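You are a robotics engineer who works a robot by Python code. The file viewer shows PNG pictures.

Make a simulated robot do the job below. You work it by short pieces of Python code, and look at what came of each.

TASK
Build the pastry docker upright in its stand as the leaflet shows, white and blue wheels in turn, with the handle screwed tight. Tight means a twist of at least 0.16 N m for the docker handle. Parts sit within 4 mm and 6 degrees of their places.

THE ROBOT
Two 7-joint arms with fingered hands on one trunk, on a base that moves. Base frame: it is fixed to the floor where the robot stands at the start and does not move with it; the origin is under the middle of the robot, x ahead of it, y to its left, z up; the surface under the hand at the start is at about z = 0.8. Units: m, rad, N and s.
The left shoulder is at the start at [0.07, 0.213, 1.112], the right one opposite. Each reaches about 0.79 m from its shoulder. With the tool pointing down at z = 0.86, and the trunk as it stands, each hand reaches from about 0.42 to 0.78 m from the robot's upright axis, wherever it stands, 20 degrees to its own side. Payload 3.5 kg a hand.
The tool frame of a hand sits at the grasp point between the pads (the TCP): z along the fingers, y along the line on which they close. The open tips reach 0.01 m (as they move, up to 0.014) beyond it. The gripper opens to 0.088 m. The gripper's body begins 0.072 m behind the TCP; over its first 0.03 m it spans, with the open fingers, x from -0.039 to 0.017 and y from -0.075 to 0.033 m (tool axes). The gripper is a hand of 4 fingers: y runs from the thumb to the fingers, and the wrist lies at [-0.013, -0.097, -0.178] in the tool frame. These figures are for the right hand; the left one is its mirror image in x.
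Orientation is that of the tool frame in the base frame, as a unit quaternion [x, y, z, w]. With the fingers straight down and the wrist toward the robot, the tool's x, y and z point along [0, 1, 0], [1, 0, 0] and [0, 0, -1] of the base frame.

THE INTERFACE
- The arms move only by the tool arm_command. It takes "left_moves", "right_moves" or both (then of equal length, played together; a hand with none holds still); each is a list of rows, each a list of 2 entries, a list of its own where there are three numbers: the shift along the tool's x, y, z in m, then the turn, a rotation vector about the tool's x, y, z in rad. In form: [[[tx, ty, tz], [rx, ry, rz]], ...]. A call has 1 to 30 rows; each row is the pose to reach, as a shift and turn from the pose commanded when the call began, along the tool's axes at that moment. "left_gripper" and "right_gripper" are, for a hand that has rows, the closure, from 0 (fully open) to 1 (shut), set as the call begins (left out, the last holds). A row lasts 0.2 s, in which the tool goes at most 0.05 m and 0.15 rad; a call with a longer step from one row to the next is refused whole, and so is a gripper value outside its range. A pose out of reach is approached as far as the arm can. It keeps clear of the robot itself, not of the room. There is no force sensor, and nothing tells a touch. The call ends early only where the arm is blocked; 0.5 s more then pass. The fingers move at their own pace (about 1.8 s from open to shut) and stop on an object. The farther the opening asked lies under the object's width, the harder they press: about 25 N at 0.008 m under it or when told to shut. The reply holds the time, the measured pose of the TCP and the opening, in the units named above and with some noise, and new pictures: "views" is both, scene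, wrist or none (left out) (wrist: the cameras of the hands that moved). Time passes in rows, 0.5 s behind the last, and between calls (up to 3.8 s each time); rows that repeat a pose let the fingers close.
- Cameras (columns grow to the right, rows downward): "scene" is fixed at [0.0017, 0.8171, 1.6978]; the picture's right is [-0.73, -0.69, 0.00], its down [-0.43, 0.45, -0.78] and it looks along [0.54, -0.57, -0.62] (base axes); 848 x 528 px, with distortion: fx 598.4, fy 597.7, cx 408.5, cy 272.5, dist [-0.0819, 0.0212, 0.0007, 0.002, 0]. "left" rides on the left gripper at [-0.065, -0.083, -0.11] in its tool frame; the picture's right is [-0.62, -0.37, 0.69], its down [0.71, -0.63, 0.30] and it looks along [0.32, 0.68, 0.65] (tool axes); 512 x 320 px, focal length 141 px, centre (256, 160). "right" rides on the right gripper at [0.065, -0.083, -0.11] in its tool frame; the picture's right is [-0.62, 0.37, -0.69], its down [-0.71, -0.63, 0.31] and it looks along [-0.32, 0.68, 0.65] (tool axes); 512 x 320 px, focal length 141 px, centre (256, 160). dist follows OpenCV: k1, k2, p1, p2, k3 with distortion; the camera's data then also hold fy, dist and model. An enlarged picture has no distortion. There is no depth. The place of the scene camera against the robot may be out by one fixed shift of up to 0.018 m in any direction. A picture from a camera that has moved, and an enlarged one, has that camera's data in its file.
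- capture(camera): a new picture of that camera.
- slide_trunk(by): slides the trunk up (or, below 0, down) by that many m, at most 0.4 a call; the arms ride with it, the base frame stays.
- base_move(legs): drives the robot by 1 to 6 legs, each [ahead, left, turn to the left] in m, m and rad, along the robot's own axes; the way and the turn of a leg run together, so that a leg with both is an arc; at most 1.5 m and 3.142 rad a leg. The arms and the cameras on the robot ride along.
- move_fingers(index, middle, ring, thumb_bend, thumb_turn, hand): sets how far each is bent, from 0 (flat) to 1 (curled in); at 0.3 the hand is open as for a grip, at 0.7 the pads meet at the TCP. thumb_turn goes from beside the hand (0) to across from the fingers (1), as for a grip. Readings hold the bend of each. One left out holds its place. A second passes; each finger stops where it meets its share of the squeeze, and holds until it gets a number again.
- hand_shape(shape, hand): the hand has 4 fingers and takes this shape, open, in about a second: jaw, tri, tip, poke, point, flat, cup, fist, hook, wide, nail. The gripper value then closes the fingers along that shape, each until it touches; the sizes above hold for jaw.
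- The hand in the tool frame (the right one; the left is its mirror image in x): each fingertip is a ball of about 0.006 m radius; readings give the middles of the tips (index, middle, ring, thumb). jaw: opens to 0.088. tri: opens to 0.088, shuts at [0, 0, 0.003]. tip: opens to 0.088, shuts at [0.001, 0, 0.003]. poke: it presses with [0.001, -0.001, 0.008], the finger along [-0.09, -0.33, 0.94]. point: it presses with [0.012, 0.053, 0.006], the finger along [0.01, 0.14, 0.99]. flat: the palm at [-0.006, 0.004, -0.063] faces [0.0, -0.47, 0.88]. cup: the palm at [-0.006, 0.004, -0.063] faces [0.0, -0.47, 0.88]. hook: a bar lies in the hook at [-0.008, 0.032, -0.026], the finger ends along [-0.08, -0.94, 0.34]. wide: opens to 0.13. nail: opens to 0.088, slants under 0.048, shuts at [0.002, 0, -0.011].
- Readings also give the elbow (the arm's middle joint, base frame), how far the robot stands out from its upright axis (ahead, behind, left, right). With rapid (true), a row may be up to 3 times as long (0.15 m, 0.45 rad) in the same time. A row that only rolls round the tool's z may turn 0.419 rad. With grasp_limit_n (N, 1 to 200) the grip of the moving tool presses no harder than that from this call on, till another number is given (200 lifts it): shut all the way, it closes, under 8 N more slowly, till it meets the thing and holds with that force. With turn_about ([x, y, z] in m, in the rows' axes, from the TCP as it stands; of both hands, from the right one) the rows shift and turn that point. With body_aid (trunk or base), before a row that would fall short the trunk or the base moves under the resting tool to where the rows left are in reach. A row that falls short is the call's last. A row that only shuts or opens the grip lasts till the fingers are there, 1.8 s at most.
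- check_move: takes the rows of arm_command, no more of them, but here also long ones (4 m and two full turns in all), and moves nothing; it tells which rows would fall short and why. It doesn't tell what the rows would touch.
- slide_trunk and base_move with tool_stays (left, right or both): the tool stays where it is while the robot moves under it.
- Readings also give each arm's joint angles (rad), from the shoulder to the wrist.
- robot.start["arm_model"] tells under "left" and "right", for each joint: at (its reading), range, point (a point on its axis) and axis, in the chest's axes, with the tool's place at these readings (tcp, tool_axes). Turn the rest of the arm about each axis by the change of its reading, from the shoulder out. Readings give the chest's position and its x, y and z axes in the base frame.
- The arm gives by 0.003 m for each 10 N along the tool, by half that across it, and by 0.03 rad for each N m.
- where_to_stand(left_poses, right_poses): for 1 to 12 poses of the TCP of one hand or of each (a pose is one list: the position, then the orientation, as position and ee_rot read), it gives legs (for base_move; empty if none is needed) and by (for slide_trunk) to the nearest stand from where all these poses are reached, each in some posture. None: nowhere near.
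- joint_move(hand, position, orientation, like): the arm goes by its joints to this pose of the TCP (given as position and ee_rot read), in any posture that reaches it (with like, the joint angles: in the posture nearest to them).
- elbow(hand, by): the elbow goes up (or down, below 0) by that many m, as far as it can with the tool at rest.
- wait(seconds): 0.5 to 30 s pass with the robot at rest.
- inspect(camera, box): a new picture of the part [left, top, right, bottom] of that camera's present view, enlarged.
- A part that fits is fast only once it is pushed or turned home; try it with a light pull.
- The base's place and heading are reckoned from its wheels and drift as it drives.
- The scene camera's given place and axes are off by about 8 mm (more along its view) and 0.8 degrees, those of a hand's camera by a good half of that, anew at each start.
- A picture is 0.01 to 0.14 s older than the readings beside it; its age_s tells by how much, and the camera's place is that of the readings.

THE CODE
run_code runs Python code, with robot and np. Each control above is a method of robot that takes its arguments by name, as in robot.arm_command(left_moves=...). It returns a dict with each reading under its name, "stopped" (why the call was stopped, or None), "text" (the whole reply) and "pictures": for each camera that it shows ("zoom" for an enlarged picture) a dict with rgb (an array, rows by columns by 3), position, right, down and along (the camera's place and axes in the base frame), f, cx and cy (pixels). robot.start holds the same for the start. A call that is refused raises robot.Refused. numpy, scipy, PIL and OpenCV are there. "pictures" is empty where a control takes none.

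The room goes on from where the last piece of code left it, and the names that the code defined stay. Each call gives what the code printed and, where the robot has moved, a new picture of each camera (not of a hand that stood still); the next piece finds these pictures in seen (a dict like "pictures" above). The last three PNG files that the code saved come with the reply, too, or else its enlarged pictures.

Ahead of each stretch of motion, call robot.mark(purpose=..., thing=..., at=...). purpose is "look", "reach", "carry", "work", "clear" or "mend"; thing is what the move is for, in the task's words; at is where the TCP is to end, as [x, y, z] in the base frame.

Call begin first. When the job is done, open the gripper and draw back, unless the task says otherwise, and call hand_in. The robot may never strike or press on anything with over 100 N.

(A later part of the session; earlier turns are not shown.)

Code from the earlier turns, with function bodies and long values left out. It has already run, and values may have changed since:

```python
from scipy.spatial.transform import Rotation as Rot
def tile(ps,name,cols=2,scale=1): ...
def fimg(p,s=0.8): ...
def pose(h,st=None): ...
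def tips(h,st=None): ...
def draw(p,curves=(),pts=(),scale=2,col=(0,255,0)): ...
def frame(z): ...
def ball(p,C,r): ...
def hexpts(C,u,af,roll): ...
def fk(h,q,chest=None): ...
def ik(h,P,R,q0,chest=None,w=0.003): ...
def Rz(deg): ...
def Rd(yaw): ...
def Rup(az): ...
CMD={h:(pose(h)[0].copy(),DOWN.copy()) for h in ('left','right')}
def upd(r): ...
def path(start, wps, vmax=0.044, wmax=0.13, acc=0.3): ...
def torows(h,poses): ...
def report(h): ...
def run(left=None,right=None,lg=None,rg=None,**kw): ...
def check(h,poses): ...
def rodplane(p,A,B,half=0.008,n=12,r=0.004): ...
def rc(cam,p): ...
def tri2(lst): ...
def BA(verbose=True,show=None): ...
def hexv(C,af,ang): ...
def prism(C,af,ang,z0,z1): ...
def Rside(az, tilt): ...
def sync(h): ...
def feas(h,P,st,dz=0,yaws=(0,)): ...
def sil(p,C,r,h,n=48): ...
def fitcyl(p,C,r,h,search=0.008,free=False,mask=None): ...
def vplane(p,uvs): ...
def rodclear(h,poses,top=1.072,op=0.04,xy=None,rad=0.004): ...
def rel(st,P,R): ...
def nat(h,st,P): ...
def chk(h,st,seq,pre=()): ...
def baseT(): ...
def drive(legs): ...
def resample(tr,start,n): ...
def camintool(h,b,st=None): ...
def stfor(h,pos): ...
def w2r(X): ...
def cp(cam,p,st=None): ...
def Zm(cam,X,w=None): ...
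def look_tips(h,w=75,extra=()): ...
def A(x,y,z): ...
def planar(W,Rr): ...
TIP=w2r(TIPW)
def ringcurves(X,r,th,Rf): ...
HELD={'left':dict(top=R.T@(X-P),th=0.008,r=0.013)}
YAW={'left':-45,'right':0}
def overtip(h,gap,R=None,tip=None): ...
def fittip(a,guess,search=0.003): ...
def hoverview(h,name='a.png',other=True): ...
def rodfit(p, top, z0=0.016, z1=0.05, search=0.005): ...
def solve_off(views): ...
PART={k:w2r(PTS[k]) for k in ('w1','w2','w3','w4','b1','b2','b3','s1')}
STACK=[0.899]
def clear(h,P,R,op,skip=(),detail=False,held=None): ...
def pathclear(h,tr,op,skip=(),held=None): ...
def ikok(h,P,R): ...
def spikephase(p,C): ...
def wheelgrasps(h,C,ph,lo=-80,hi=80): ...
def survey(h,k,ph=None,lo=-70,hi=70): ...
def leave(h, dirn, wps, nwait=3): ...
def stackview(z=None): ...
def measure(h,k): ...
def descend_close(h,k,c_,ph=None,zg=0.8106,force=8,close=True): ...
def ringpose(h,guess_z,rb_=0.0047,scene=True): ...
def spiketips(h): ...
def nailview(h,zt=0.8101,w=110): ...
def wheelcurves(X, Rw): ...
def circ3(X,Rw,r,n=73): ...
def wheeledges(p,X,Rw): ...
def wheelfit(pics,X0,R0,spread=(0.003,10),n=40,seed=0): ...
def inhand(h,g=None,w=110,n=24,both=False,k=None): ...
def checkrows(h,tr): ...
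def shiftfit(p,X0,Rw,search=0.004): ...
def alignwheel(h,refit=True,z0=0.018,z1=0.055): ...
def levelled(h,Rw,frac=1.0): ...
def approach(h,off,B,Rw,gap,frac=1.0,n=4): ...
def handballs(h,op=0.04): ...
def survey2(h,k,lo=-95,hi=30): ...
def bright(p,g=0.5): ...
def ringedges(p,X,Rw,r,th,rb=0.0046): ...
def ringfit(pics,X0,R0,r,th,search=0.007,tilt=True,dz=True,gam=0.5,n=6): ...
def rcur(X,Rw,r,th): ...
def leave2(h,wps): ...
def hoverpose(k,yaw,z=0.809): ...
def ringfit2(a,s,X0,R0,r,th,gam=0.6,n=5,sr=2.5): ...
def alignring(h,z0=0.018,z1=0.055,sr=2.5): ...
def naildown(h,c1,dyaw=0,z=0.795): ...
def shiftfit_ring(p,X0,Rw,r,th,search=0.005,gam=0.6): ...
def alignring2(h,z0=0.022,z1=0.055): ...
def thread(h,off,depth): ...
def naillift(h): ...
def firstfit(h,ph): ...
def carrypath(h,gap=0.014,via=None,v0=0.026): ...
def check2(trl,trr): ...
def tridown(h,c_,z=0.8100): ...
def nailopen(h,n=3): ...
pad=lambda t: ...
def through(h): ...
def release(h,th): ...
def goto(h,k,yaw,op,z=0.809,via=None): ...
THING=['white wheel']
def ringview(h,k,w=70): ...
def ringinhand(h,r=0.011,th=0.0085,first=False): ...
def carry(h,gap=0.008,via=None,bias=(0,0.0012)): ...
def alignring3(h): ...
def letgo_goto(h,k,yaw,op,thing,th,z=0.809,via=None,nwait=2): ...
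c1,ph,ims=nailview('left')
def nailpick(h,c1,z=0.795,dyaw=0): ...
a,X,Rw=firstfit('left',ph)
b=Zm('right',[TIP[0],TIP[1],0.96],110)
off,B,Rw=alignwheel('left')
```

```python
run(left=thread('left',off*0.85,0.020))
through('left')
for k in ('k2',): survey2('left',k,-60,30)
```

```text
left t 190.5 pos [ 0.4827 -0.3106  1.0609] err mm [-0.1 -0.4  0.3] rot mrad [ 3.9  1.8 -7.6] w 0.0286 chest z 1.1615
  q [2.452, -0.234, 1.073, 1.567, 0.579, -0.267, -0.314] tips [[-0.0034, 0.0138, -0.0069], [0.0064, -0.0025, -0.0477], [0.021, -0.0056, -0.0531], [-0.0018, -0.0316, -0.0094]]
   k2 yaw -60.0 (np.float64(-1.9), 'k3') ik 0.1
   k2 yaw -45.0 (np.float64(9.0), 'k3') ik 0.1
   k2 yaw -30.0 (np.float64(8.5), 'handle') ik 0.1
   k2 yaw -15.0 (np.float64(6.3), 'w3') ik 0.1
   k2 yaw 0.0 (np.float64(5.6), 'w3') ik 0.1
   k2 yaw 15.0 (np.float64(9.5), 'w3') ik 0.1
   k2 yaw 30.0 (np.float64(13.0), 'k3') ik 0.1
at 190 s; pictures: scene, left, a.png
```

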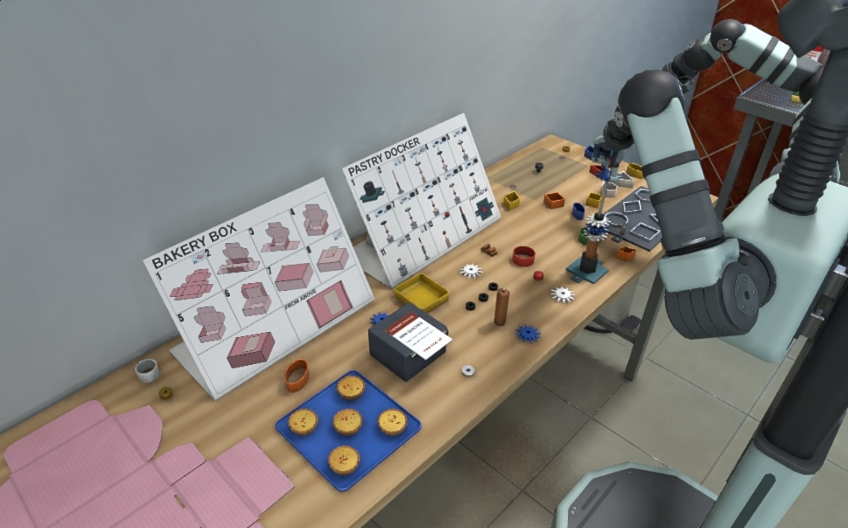

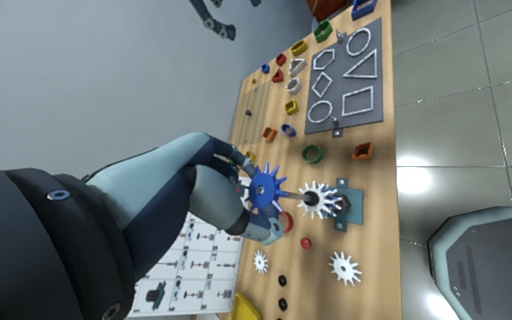

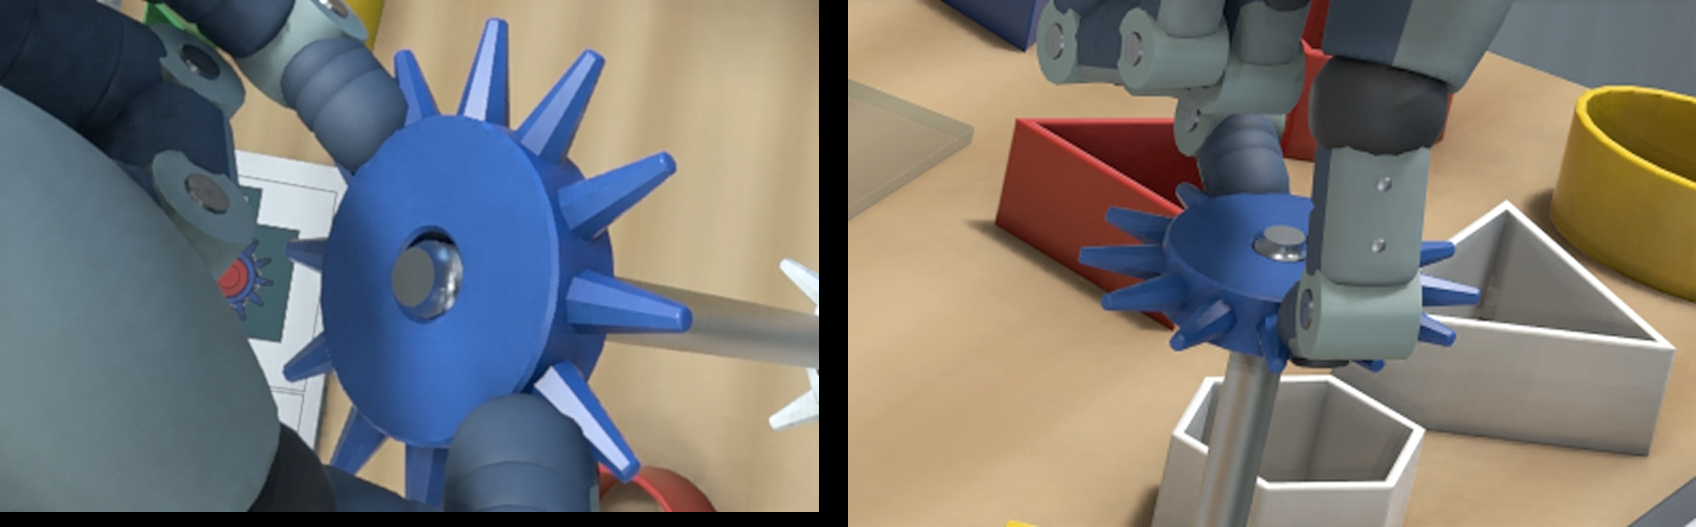

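```python
release('left',0.010)
s2,_=stackview()
THING[0]='spacer'; tr=goto('left','k2',-17,0.034)
robot.mark(purpose='reach',thing='spacer',at=tr[-1][0].tolist())
run(left=tr,lg=0.62)
c1,ims=ringview('left','k2'); tile(ims+[s2],'a.png')
```

```text
left t 191.5 pos [ 0.4796 -0.3065  1.0609] err mm [0.4 0.  0.1] rot mrad [ 3.9  1.8 -7.6] w 0.0564 chest z 1.1615
  q [2.461, -0.218, 1.079, 1.595, 0.581, -0.257, -0.307] tips [[0.0004, 0.0345, -0.0062], [0.0075, -0.0028, -0.0392], [0.0215, -0.006, -0.0475], [-0.0003, -0.0362, -0.0067]]
16 ((np.float64(13.2), 'w3'), 12) every row is in reach
left t 195.1 pos [ 0.6037 -0.0953  0.8069] err mm [-2.   1.7 -2.1] rot mrad [0.  0.  2.9] w 0.0332 chest z 1.1614
  q [1.845, 0.072, 0.623, 1.578, 0.417, 0.34, -0.363] tips [[-0.0009, 0.0237, -0.01], [0.0075, -0.0028, -0.0392], [0.0209, -0.0057, -0.0456], [-0.0015, -0.023, -0.011]]
centre - middle of tips (tool mm) [-0.4 -2.7  8.6] moved [-4.7  0.9 -0.6] [7.77, 7.77, 7.77] tips z [0.8169 0.8179]
at 195 s; pictures: scene, left, a.png
```

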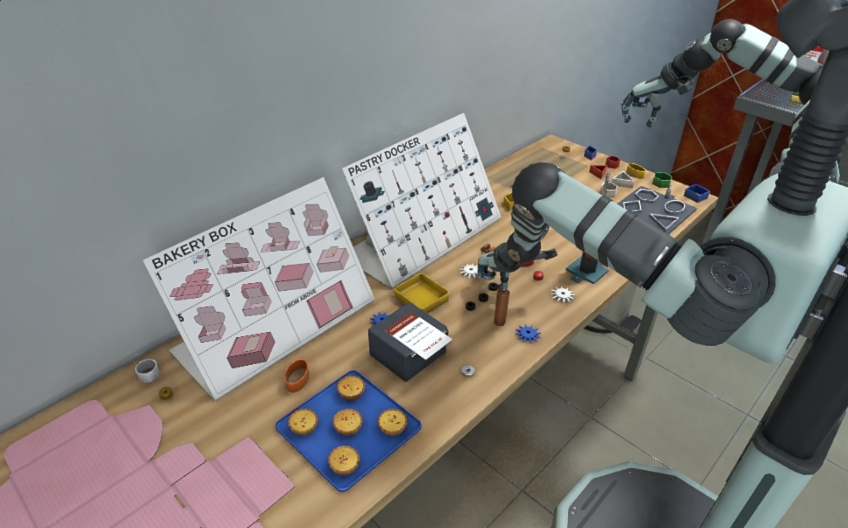

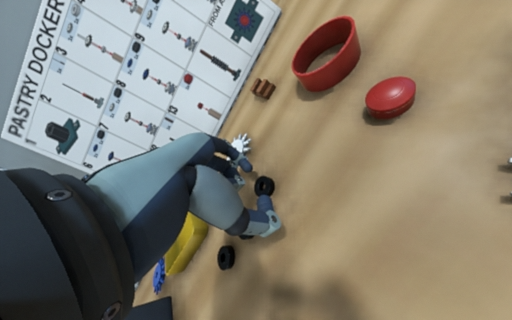

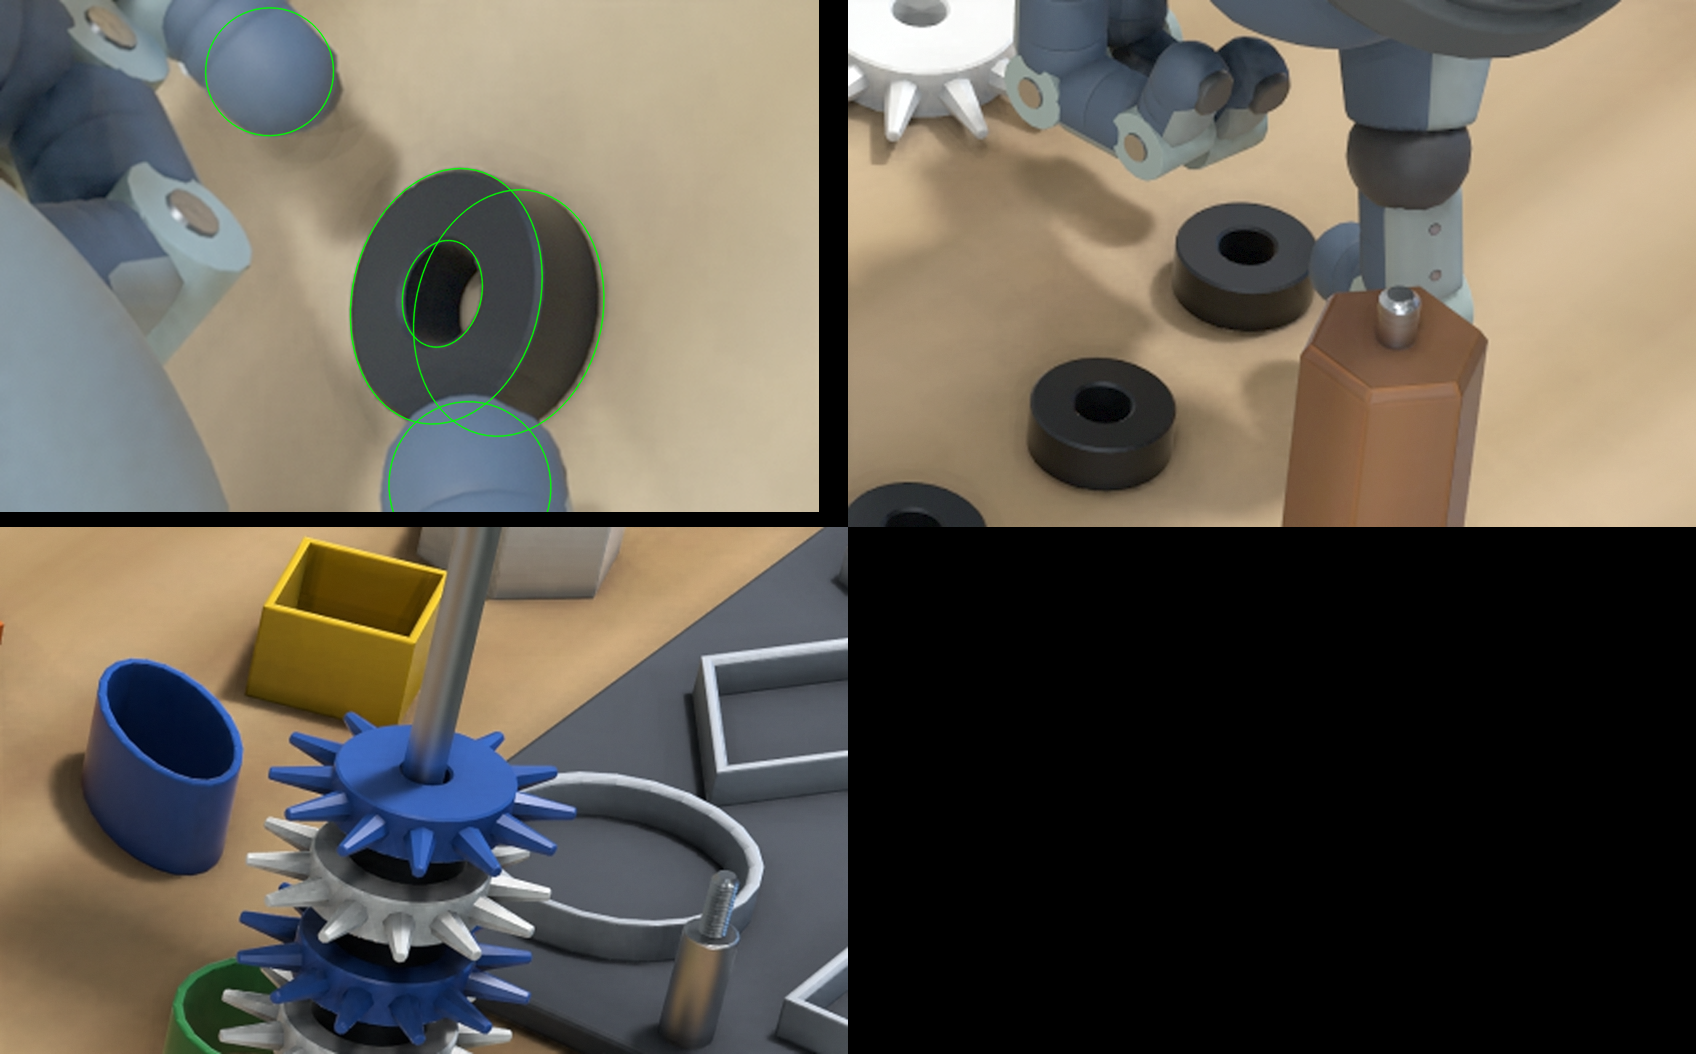

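```python
def ringview2(h,k,w=70):
    P,R=pose(h); T=tips(h); M=(T[0]+T[3])/2; C=PART[k]; r,th=(0.011,0.0085) if k[0]=='k' else (0.013,0.008)
    a=Zm(h,C,w); X0,Rw,sc_=ringfit([a],np.array([C[0],C[1],0.8003+th]),np.eye(3),r,th,0.005,tilt=False,dz=False,n=2)
    v=(X0-a['position']); v/=-v[2]; img=fimg(bright(a,0.5),1.0); res=[]
    for dz in np.arange(-0.005,0.0051,0.001):
        X,u,s_=shiftfit_ring(a,X0-v*dz,np.eye(3),r,th,0.0004); res.append((s_,dz,X))
    print([(round(d*1e3),s_) for s_,d,_ in res]); X=max(res,key=lambda x:x[0])[2]
    s=Zm('scene',C,50); Xs,_,ss=ringfit([s],np.array([C[0],C[1],0.8003+th]),np.eye(3),r,th,0.005,tilt=False,dz=False,n=2)
    print('plane',np.round(R.T@(X0-M)*1e3,1),'size',np.round(R.T@(X-M)*1e3,1),'scene',np.round(R.T@(Xs-M)*1e3,1),ss)
    return X0,X,Xs,[draw(bright(a,0.6),rcur(X,Rw,r,th)+[ball(a,t,0.006) for t in T[[0,3]]],[],1.6),draw(bright(s,0.7),rcur(Xs,Rw,r,th)+[ball(s,t,0.006) for t in T[[0,3]]],[],1)]
X0,X,Xs,ims=ringview2('left','k2'); tile(ims,'a.png')
```

```text
[(-5, np.float64(6.9)), (-4, np.float64(7.34)), (-3, np.float64(7.69)), (-2, np.float64(7.97)), (-1, np.float64(8.02)), (0, np.float64(7.85)), (1, np.float64(7.51)), (2, np.float64(7.08)), (3, np.float64(6.55)), (4, np.float64(5.91)), (5, np.float64(5.57))]
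plane [-0.4 -2.7  8.6] size [ 0.1 -1.9  9.6] scene [-0.1  2.4  8.6] [8.04, 8.04]
at 195 s; pictures: a.png
```

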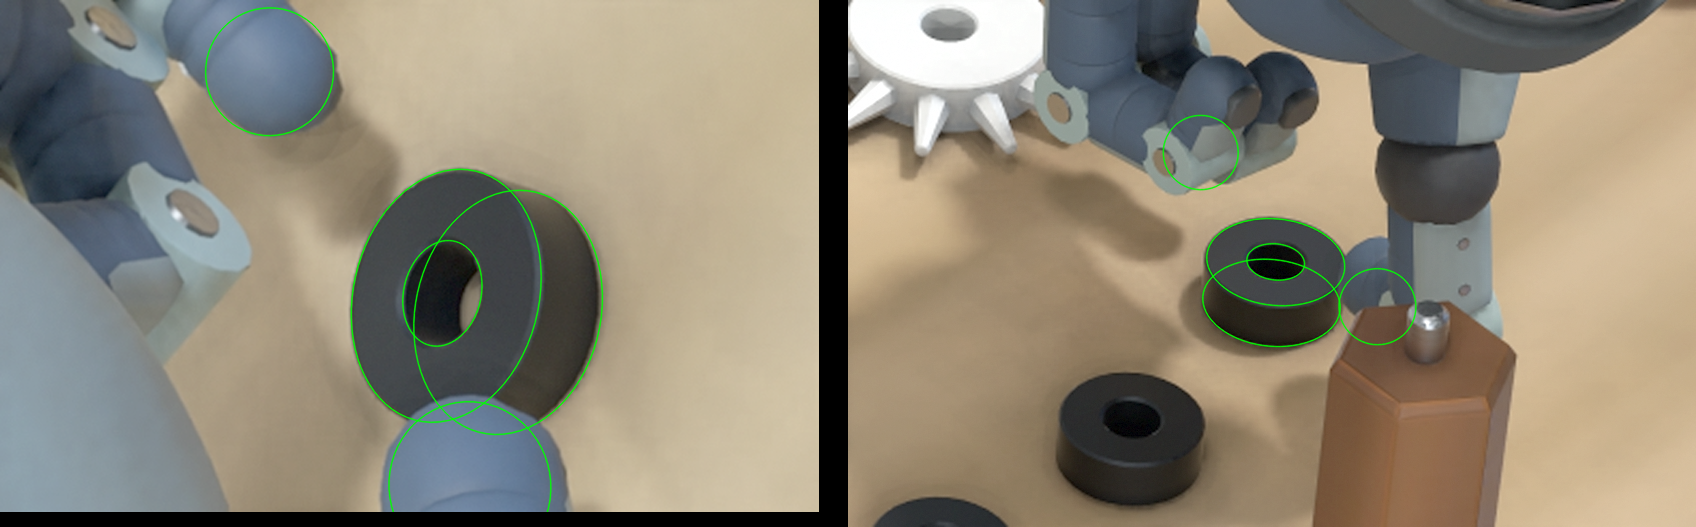

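```python
nailpick('left',X,z=0.7955)
tile(ringinhand('left',first=True),'a.png')
```

```text
left t 196.3 pos [ 0.6026 -0.0965  0.7967] err mm [-1.3 -0.1  1.2] rot mrad [-1.6 -1.2  0.1] w 0.0338 chest z 1.1614
  q [1.813, 0.063, 0.609, 1.559, 0.398, 0.36, -0.372] tips [[-0.0012, 0.0222, -0.0112], [0.0075, -0.0028, -0.0392], [0.0209, -0.0057, -0.0456], [-0.0015, -0.023, -0.011]]
left t 197.9 pos [ 0.6032 -0.0962  0.7947] err mm [-0.7  0.2 -0.8] rot mrad [0.  0.  1.3] w 0.0189 chest z 1.1614
  q [1.812, 0.063, 0.609, 1.559, 0.398, 0.36, -0.37] tips [[-0.0019, 0.0138, -0.0104], [0.0067, -0.003, -0.0434], [0.0216, -0.0058, -0.0485], [-0.0026, -0.0165, -0.0117]]
tips z [0.8051 0.8064]
left t 199.4 pos [ 0.604  -0.0982  0.8358] err mm [ 0.1 -1.8  0.3] rot mrad [0.  0.  1.3] w 0.0179 chest z 1.1614
  q [1.92, 0.082, 0.641, 1.63, 0.449, 0.312, -0.337] tips [[-0.0019, 0.0138, -0.0104], [0.0061, -0.0021, -0.0471], [0.0213, -0.0053, -0.052], [-0.0026, -0.0165, -0.0117]]
top in tool [ -0.9  -1.6 -14.9] axis [ 0.027  0.057 -0.998] [8.02, 8.02, 7.95]
at 199 s; pictures: scene, left, a.png
```

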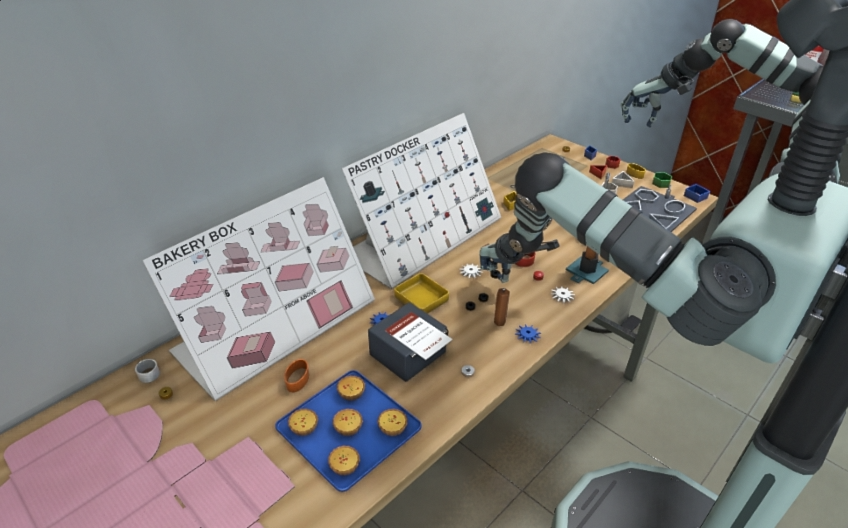

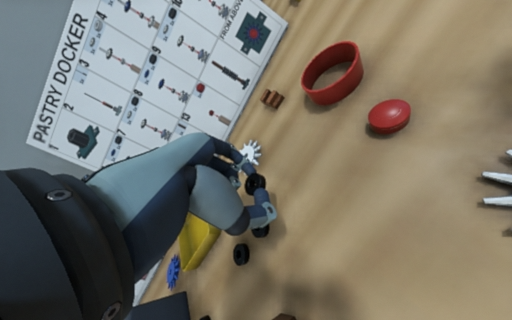

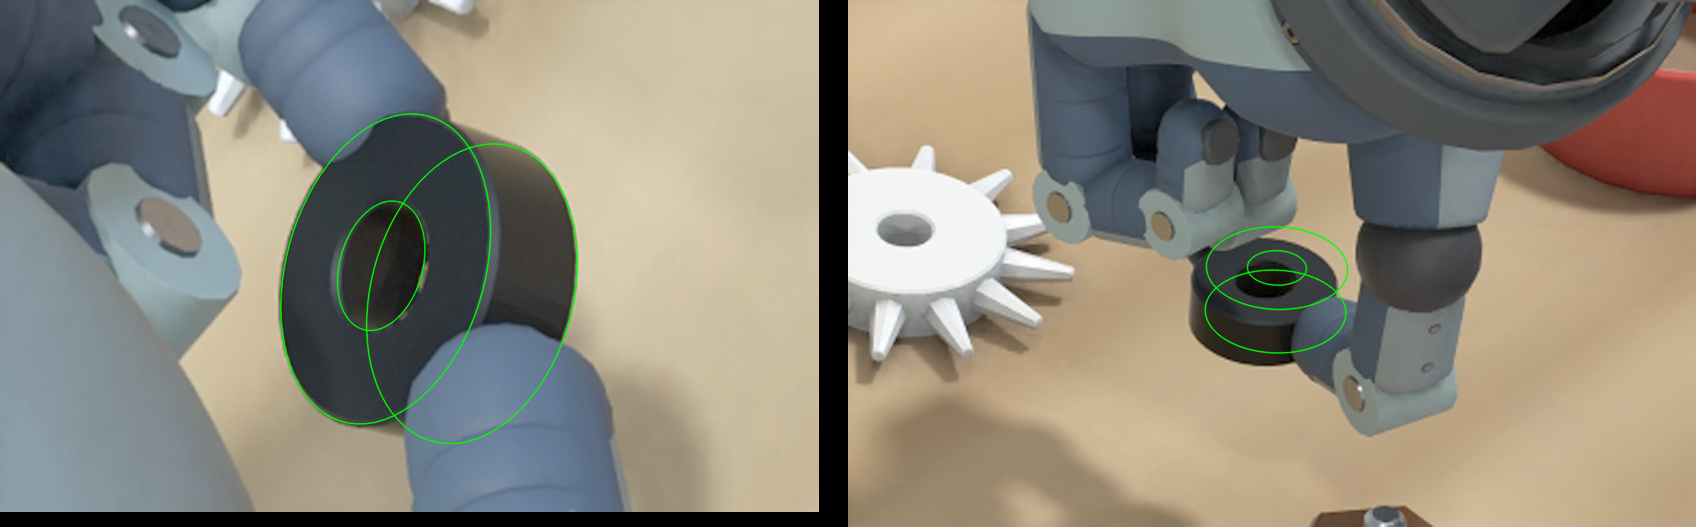

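```python
del PART['k2']
YAW['left']=-36
carry('left',bias=(-0.0018,0.0016))
off,B,Rw=alignring3('left')
```

```text
16 ((np.float64(17.5), 'rod'), 12) every row is in reach
left t 203.1 pos [ 0.4781 -0.3039  1.0708] err mm [-0.2  2.2 -1.8] rot mrad [1.  7.8 2.7] w 0.0178 chest z 1.1618
  q [2.492, -0.211, 1.141, 1.676, 0.698, -0.126, -0.124] tips [[-0.0019, 0.0138, -0.0104], [0.0061, -0.0021, -0.0471], [0.0213, -0.0053, -0.052], [-0.0026, -0.0165, -0.0117]]
top in tool [ -1.1  -1.9 -15.4] axis [ 0.026  0.063 -0.998] [8.34, 8.34, 8.34]
hand shift [0.  0.1] 7.64 scene shift [-3.1  0. ] 6.21
rod hand 1.15 (0.0079, 40) scene 0.1 (0.0078000000000000005, 40)
sideways mm [2.75 2.31] dirs [[-0.01, 1.0], [0.92, 0.39]]
bore bottom - shaft mm [1.33 2.77] gap by readings 6.7 by scene 6.7 axis [ 0.012 -0.005  1.   ]
at 203 s; pictures: scene, left, a.png
```

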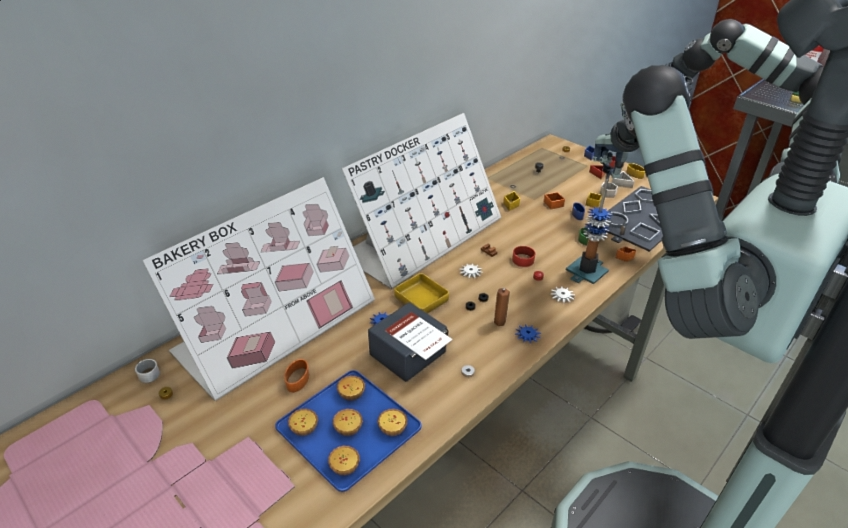

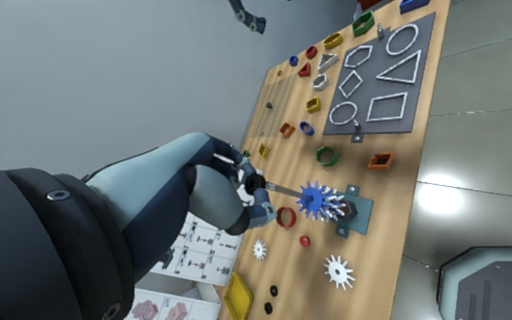

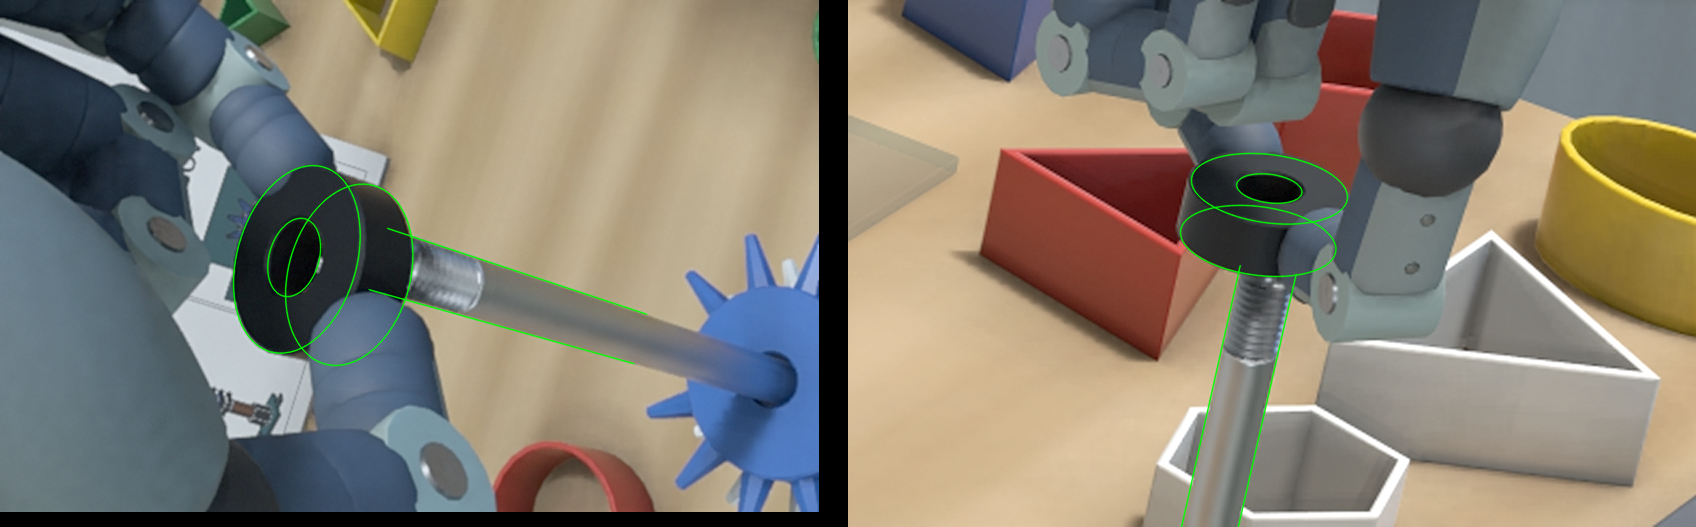

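```python
run(left=approach('left',off*0.9,B,Rw,0.002,frac=0.5))
off,B,Rw=alignring2('left')
if np.linalg.norm(off)<0.0013:
    run(left=thread('left',off*0.85,0.0135)); through('left')
for k in ('w3','w1'): survey2('left',k,-60,30)
```

```text
left t 203.7 pos [ 0.4761 -0.308   1.0671] err mm [-1.1  0.6 -0.8] rot mrad [ 1.4  1.1 -6.2] w 0.0178 chest z 1.1618
  q [2.491, -0.222, 1.14, 1.682, 0.693, -0.103, -0.122] tips [[-0.0019, 0.0138, -0.0104], [0.0061, -0.0021, -0.0471], [0.0213, -0.0053, -0.052], [-0.0026, -0.0165, -0.0117]]
hand shift [0.  0.1] 7.72 scene shift [-3.6 -1.1] 6.41
rod hand -0.7 (0.0079, 40) scene 0.1 (0.0078000000000000005, 40)
sideways mm [ 0.6  -0.72] dirs [[-0.02, 1.0], [0.92, 0.39]]
bore bottom - shaft mm [-1.03  0.58] gap by readings 3.0 by scene 1.7 axis [-0.001 -0.003  1.   ]
left t 205.2 pos [ 0.4776 -0.3083  1.0552] err mm [-0.4  0.8  0.8] rot mrad [ 1.4  1.1 -6.2] w 0.0178 chest z 1.1618
  q [2.466, -0.236, 1.122, 1.686, 0.684, -0.073, -0.119] tips [[-0.0034, 0.0141, -0.011], [0.0061, -0.0021, -0.0471], [0.0213, -0.0053, -0.052], [-0.0026, -0.0165, -0.0117]]
   w3 yaw -44.4 (np.float64(28.0), 'rest') ik 0.1
   w3 yaw -14.4 (np.float64(37.4), 'k3') ik 0.1
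   w3 yaw 15.6 (np.float64(42.9), 'leaflet') ik 0.1
   w1 yaw -37.2 (np.float64(22.9), 'cap') ik 0.1
   w1 yaw -7.2 (np.float64(12.0), 'cap') ik 0.2
   w1 yaw 22.8 (np.float64(22.6), 'stack') ik 0.4
at 205 s; pictures: scene, left, a.png
```

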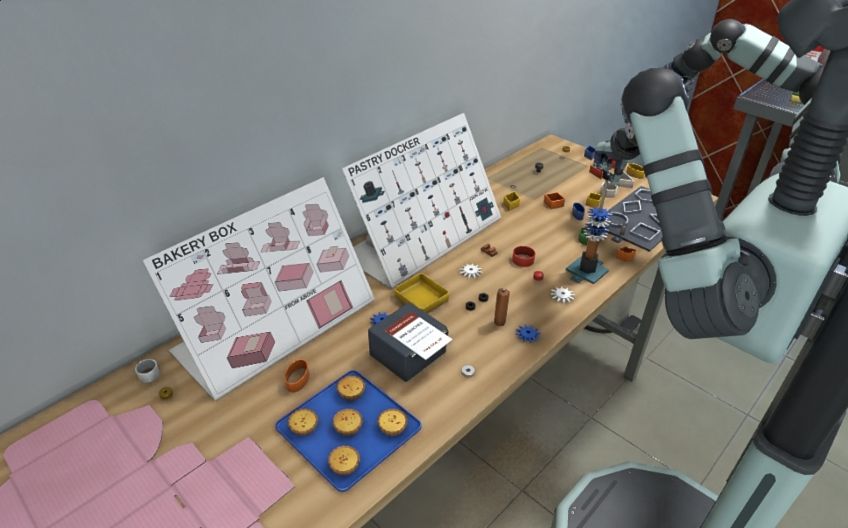

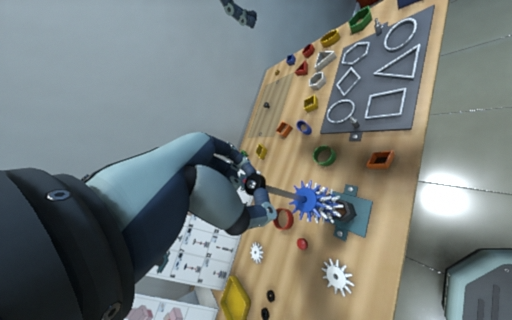

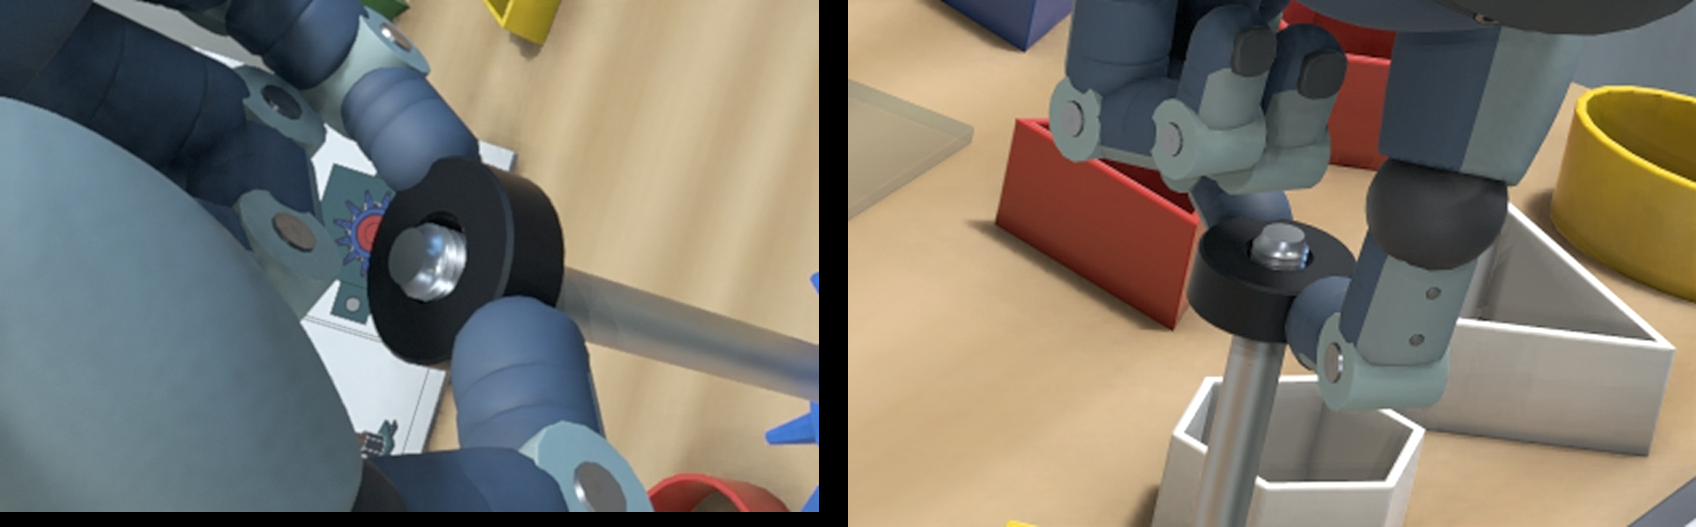

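```python
def letgo_goto(h,k,yaw,op,thing,th,z=0.809,via=None,nwait=2):
    STACK[0]+=th; tr=goto(h,k,yaw,op,z,via); THING[0]=thing
    assert pathclear(h,tr[3:],op,(k,))[0][0]>5 and checkrows(h,tr).startswith('every')
    robot.mark(purpose='reach',thing=thing,at=tr[-1][0].tolist())
    run(**{h:[CMD[h]]*nwait+tr,h[0]+'g':round(1-op/0.088,3)},grasp_limit_n=200); del HELD[h]
def stackcheck(): return draw(Zm('right',[TIP[0],TIP[1],STACK[0]],110),[],[],1.6)
letgo_goto('left','w1',-37.2,0.051,'white wheel',0.0085,via=[0.472,-0.19,1.09])
c1,ph,ims=nailview('left'); tile(ims+[stackcheck()],'a.png')
```

```text
14 ((np.float64(25.4), 'cap'), 10) every row is in reach
left t 210.1 pos [ 0.4706 -0.1831  0.8081] err mm [ 0.5  1.  -0.9] rot mrad [0.9 2.7 0.4] w 0.0506 chest z 1.1618
  q [1.89, -0.077, 0.709, 1.913, 0.401, 0.557, -0.408] tips [[0.0003, 0.0317, -0.0087], [0.0072, -0.004, -0.0404], [0.0206, -0.0068, -0.0469], [0.0003, -0.0323, -0.0092]]
wheel centre - middle of tips (tool mm) [-1. -1.  7.] score 15.4 gap - pinch line deg 0.6 tips z [0.8167 0.8174]
at 210 s; pictures: scene, left, a.png
```

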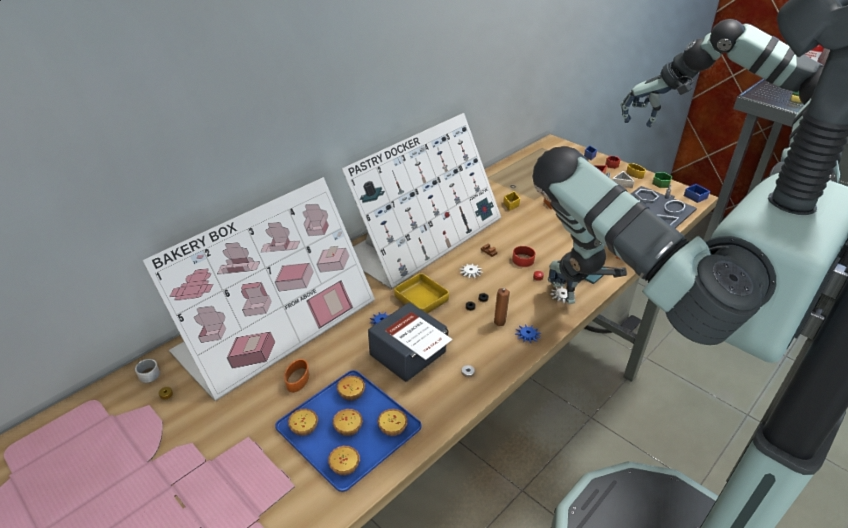

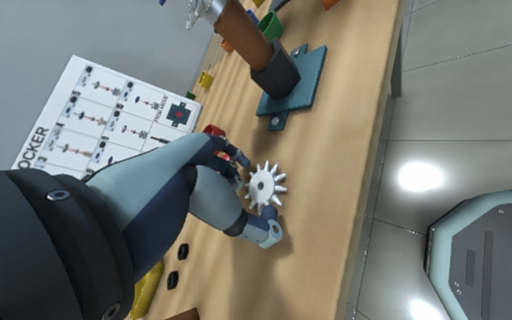

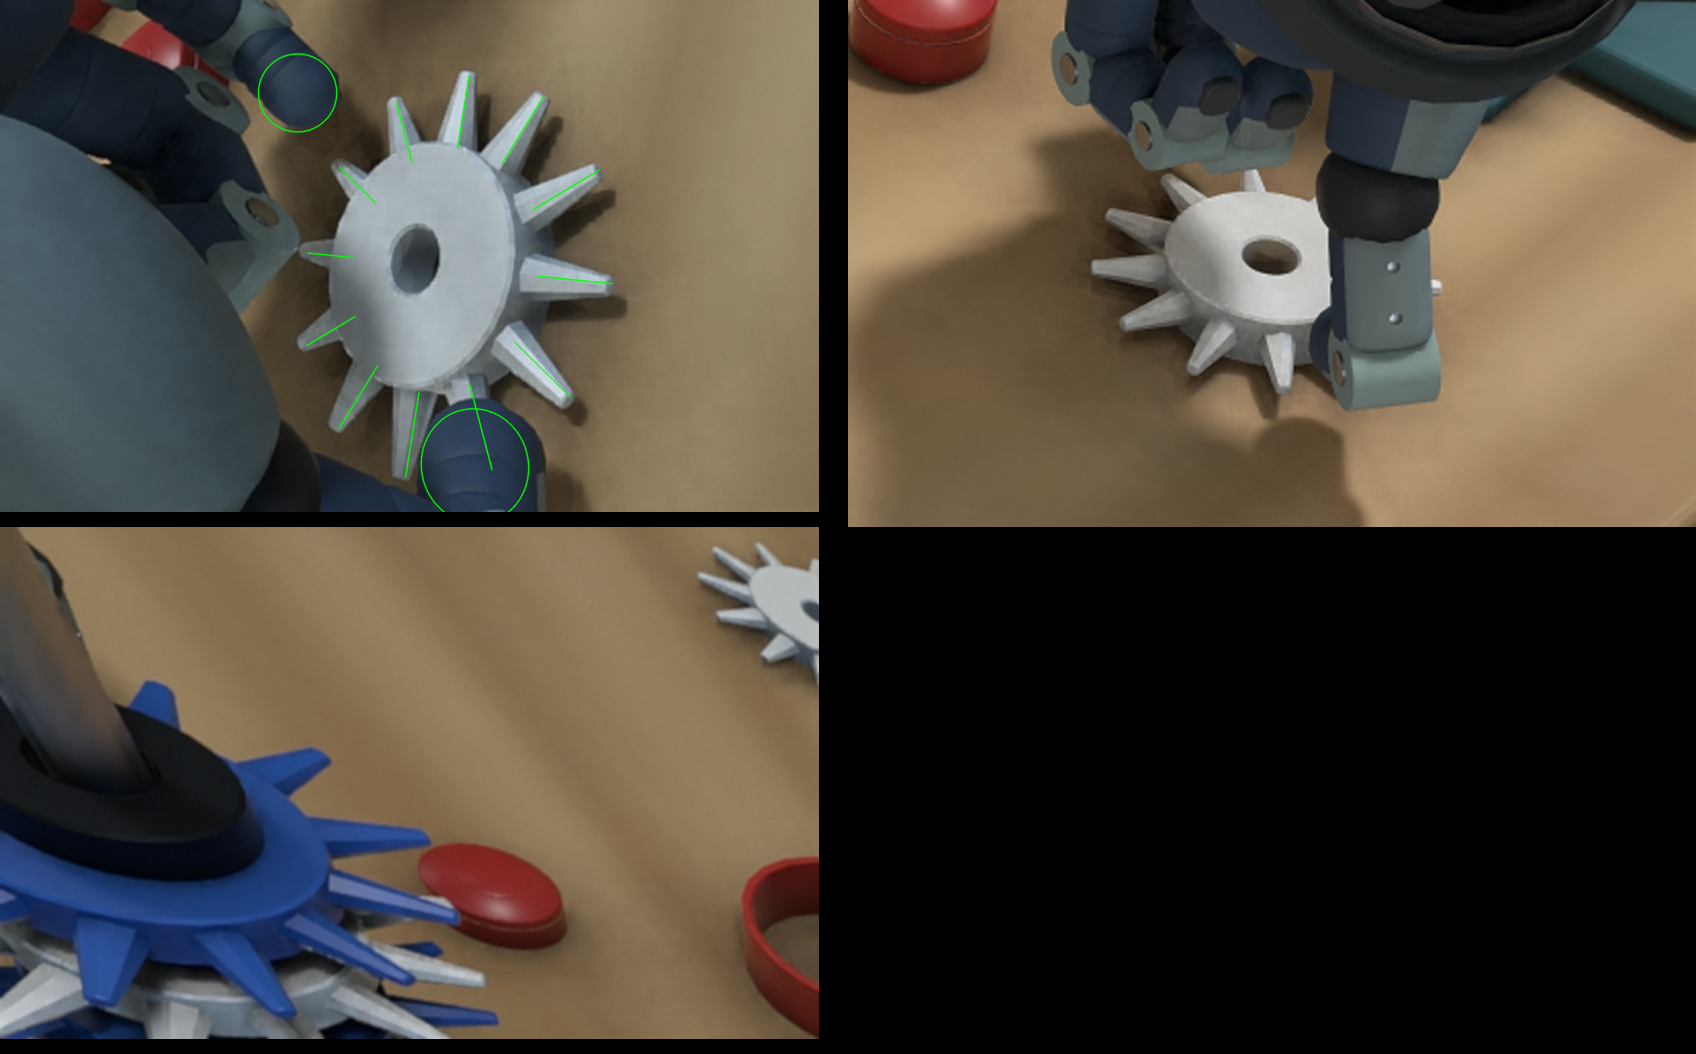

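```python
nailpick('left',c1)
a,X,Rw=firstfit('left',ph)
tile([draw(a,wheelcurves(X,Rw),[],1.6)],'a.png',1)
```

```text
left t 211.2 pos [ 0.4692 -0.1851  0.7976] err mm [ 0.6 -0.8  2.6] rot mrad [-0.9  1.8  3.1] w 0.0503 chest z 1.1629
  q [1.855, -0.089, 0.689, 1.888, 0.38, 0.574, -0.422] tips [[0.0003, 0.0317, -0.0087], [0.0072, -0.004, -0.0404], [0.0206, -0.0068, -0.0469], [-0.0004, -0.0318, -0.0105]]
left t 212.7 pos [ 0.4688 -0.185   0.7956] err mm [ 0.2 -0.7  0.6] rot mrad [-0.9  1.8  3.1] w 0.0359 chest z 1.1628
  q [1.854, -0.087, 0.688, 1.888, 0.379, 0.578, -0.424] tips [[-0.0008, 0.0226, -0.0101], [0.0072, -0.004, -0.0404], [0.0206, -0.0068, -0.0469], [-0.0011, -0.0265, -0.0106]]
tips z [0.8057 0.8062]
left t 214.4 pos [ 0.469  -0.1821  0.833 ] err mm [ 0.4  2.2 -2. ] rot mrad [2.7 3.6 0.4] w 0.0255 chest z 1.1628
  q [1.963, -0.061, 0.74, 1.963, 0.435, 0.524, -0.368] tips [[-0.0007, 0.0157, -0.008], [0.0072, -0.004, -0.0404], [0.0206, -0.0068, -0.0469], [-0.0005, -0.0296, -0.0102]]
left top in tool mm [-1.3 -5.5 -9. ] axis [ 0.076 -0.032 -0.997] score [np.float64(8.3), np.float64(8.3), np.float64(8.3)]
at 214 s; pictures: scene, left, a.png
```

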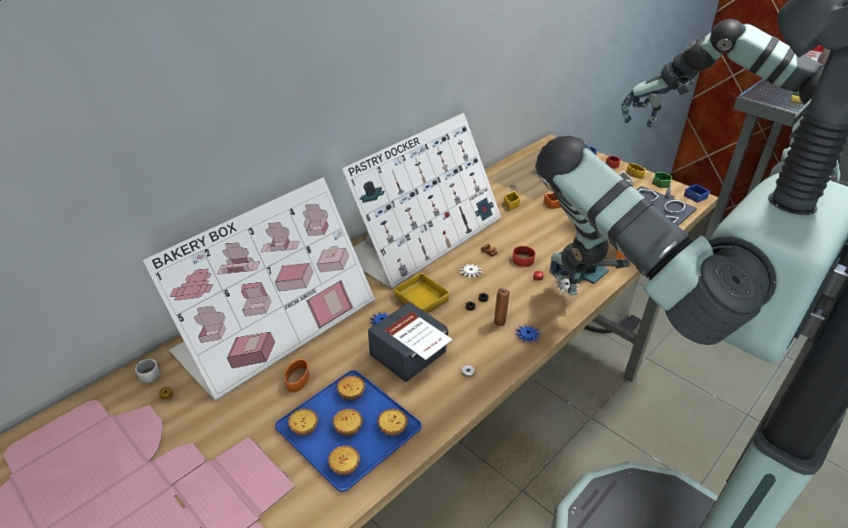

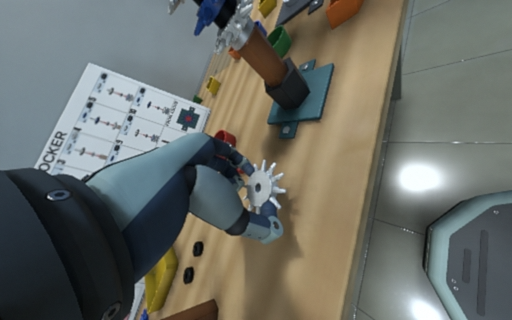

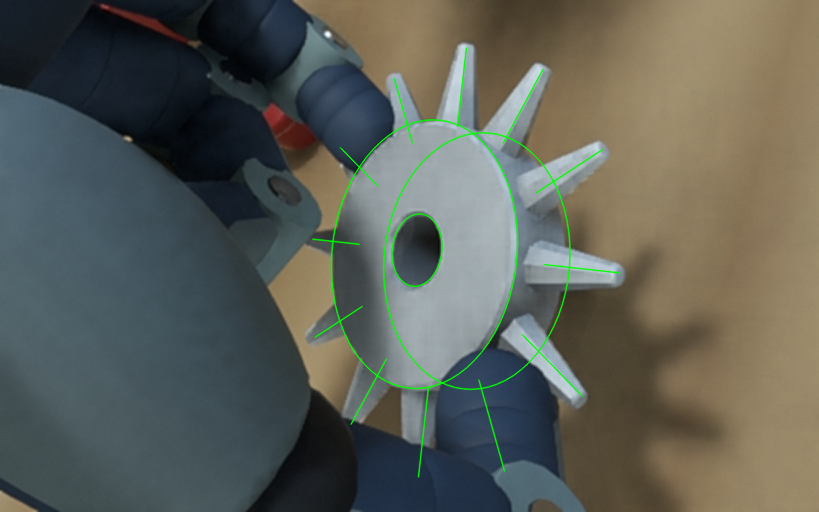

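```python
del PART['w1']
def wheelprior(h):
    H=HELD[h]; H['top']=np.array([-0.0012,-0.0082,-0.008]); n=np.array([0.025,-0.035,-1]); n/=np.linalg.norm(n)
    H['Rw']=Rot.from_rotvec(np.cross(H['Rw'][:,2],n)).as_matrix()@H['Rw']
wheelprior('left'); YAW['left']=-42
carry('left',via=[0.469,-0.182,1.0],bias=(-0.0014,0.0012))
def finishwheel(h):
    off,B,Rw=alignwheel(h); return off,B,Rw
off,B,Rw=alignwheel('left')
```

```text
15 ((np.float64(17.7), 'rod'), 11) every row is in reach
left t 217.9 pos [ 0.4812 -0.3123  1.0812] err mm [-1.6 -1.9  0.5] rot mrad [-0.4  7.7 -3.4] w 0.0284 chest z 1.1612
  q [2.473, -0.216, 1.117, 1.55, 0.634, -0.295, -0.276] tips [[-0.0028, 0.0121, -0.0075], [0.0067, -0.0019, -0.0471], [0.0206, -0.0049, -0.0531], [-0.0001, -0.031, -0.008]]
left top in tool mm [-1.8 -9.  -7.9] axis [ 0.029 -0.066 -0.997] score [np.float64(8.74), np.float64(8.74), np.float64(8.74)]
scene shift [-2.1  2. ] 7.56
rod hand 0.85 (0.008, 40) scene 0.1 (0.0079, 40)
sideways mm [-1.67 -1.84] dirs [[-0.02, 1.0], [0.92, 0.39]]
bore bottom - shaft mm [-1.28 -1.7 ] gap 8.5 axis [-0.016  0.041  0.999]
at 218 s; pictures: scene, left, a.png
```

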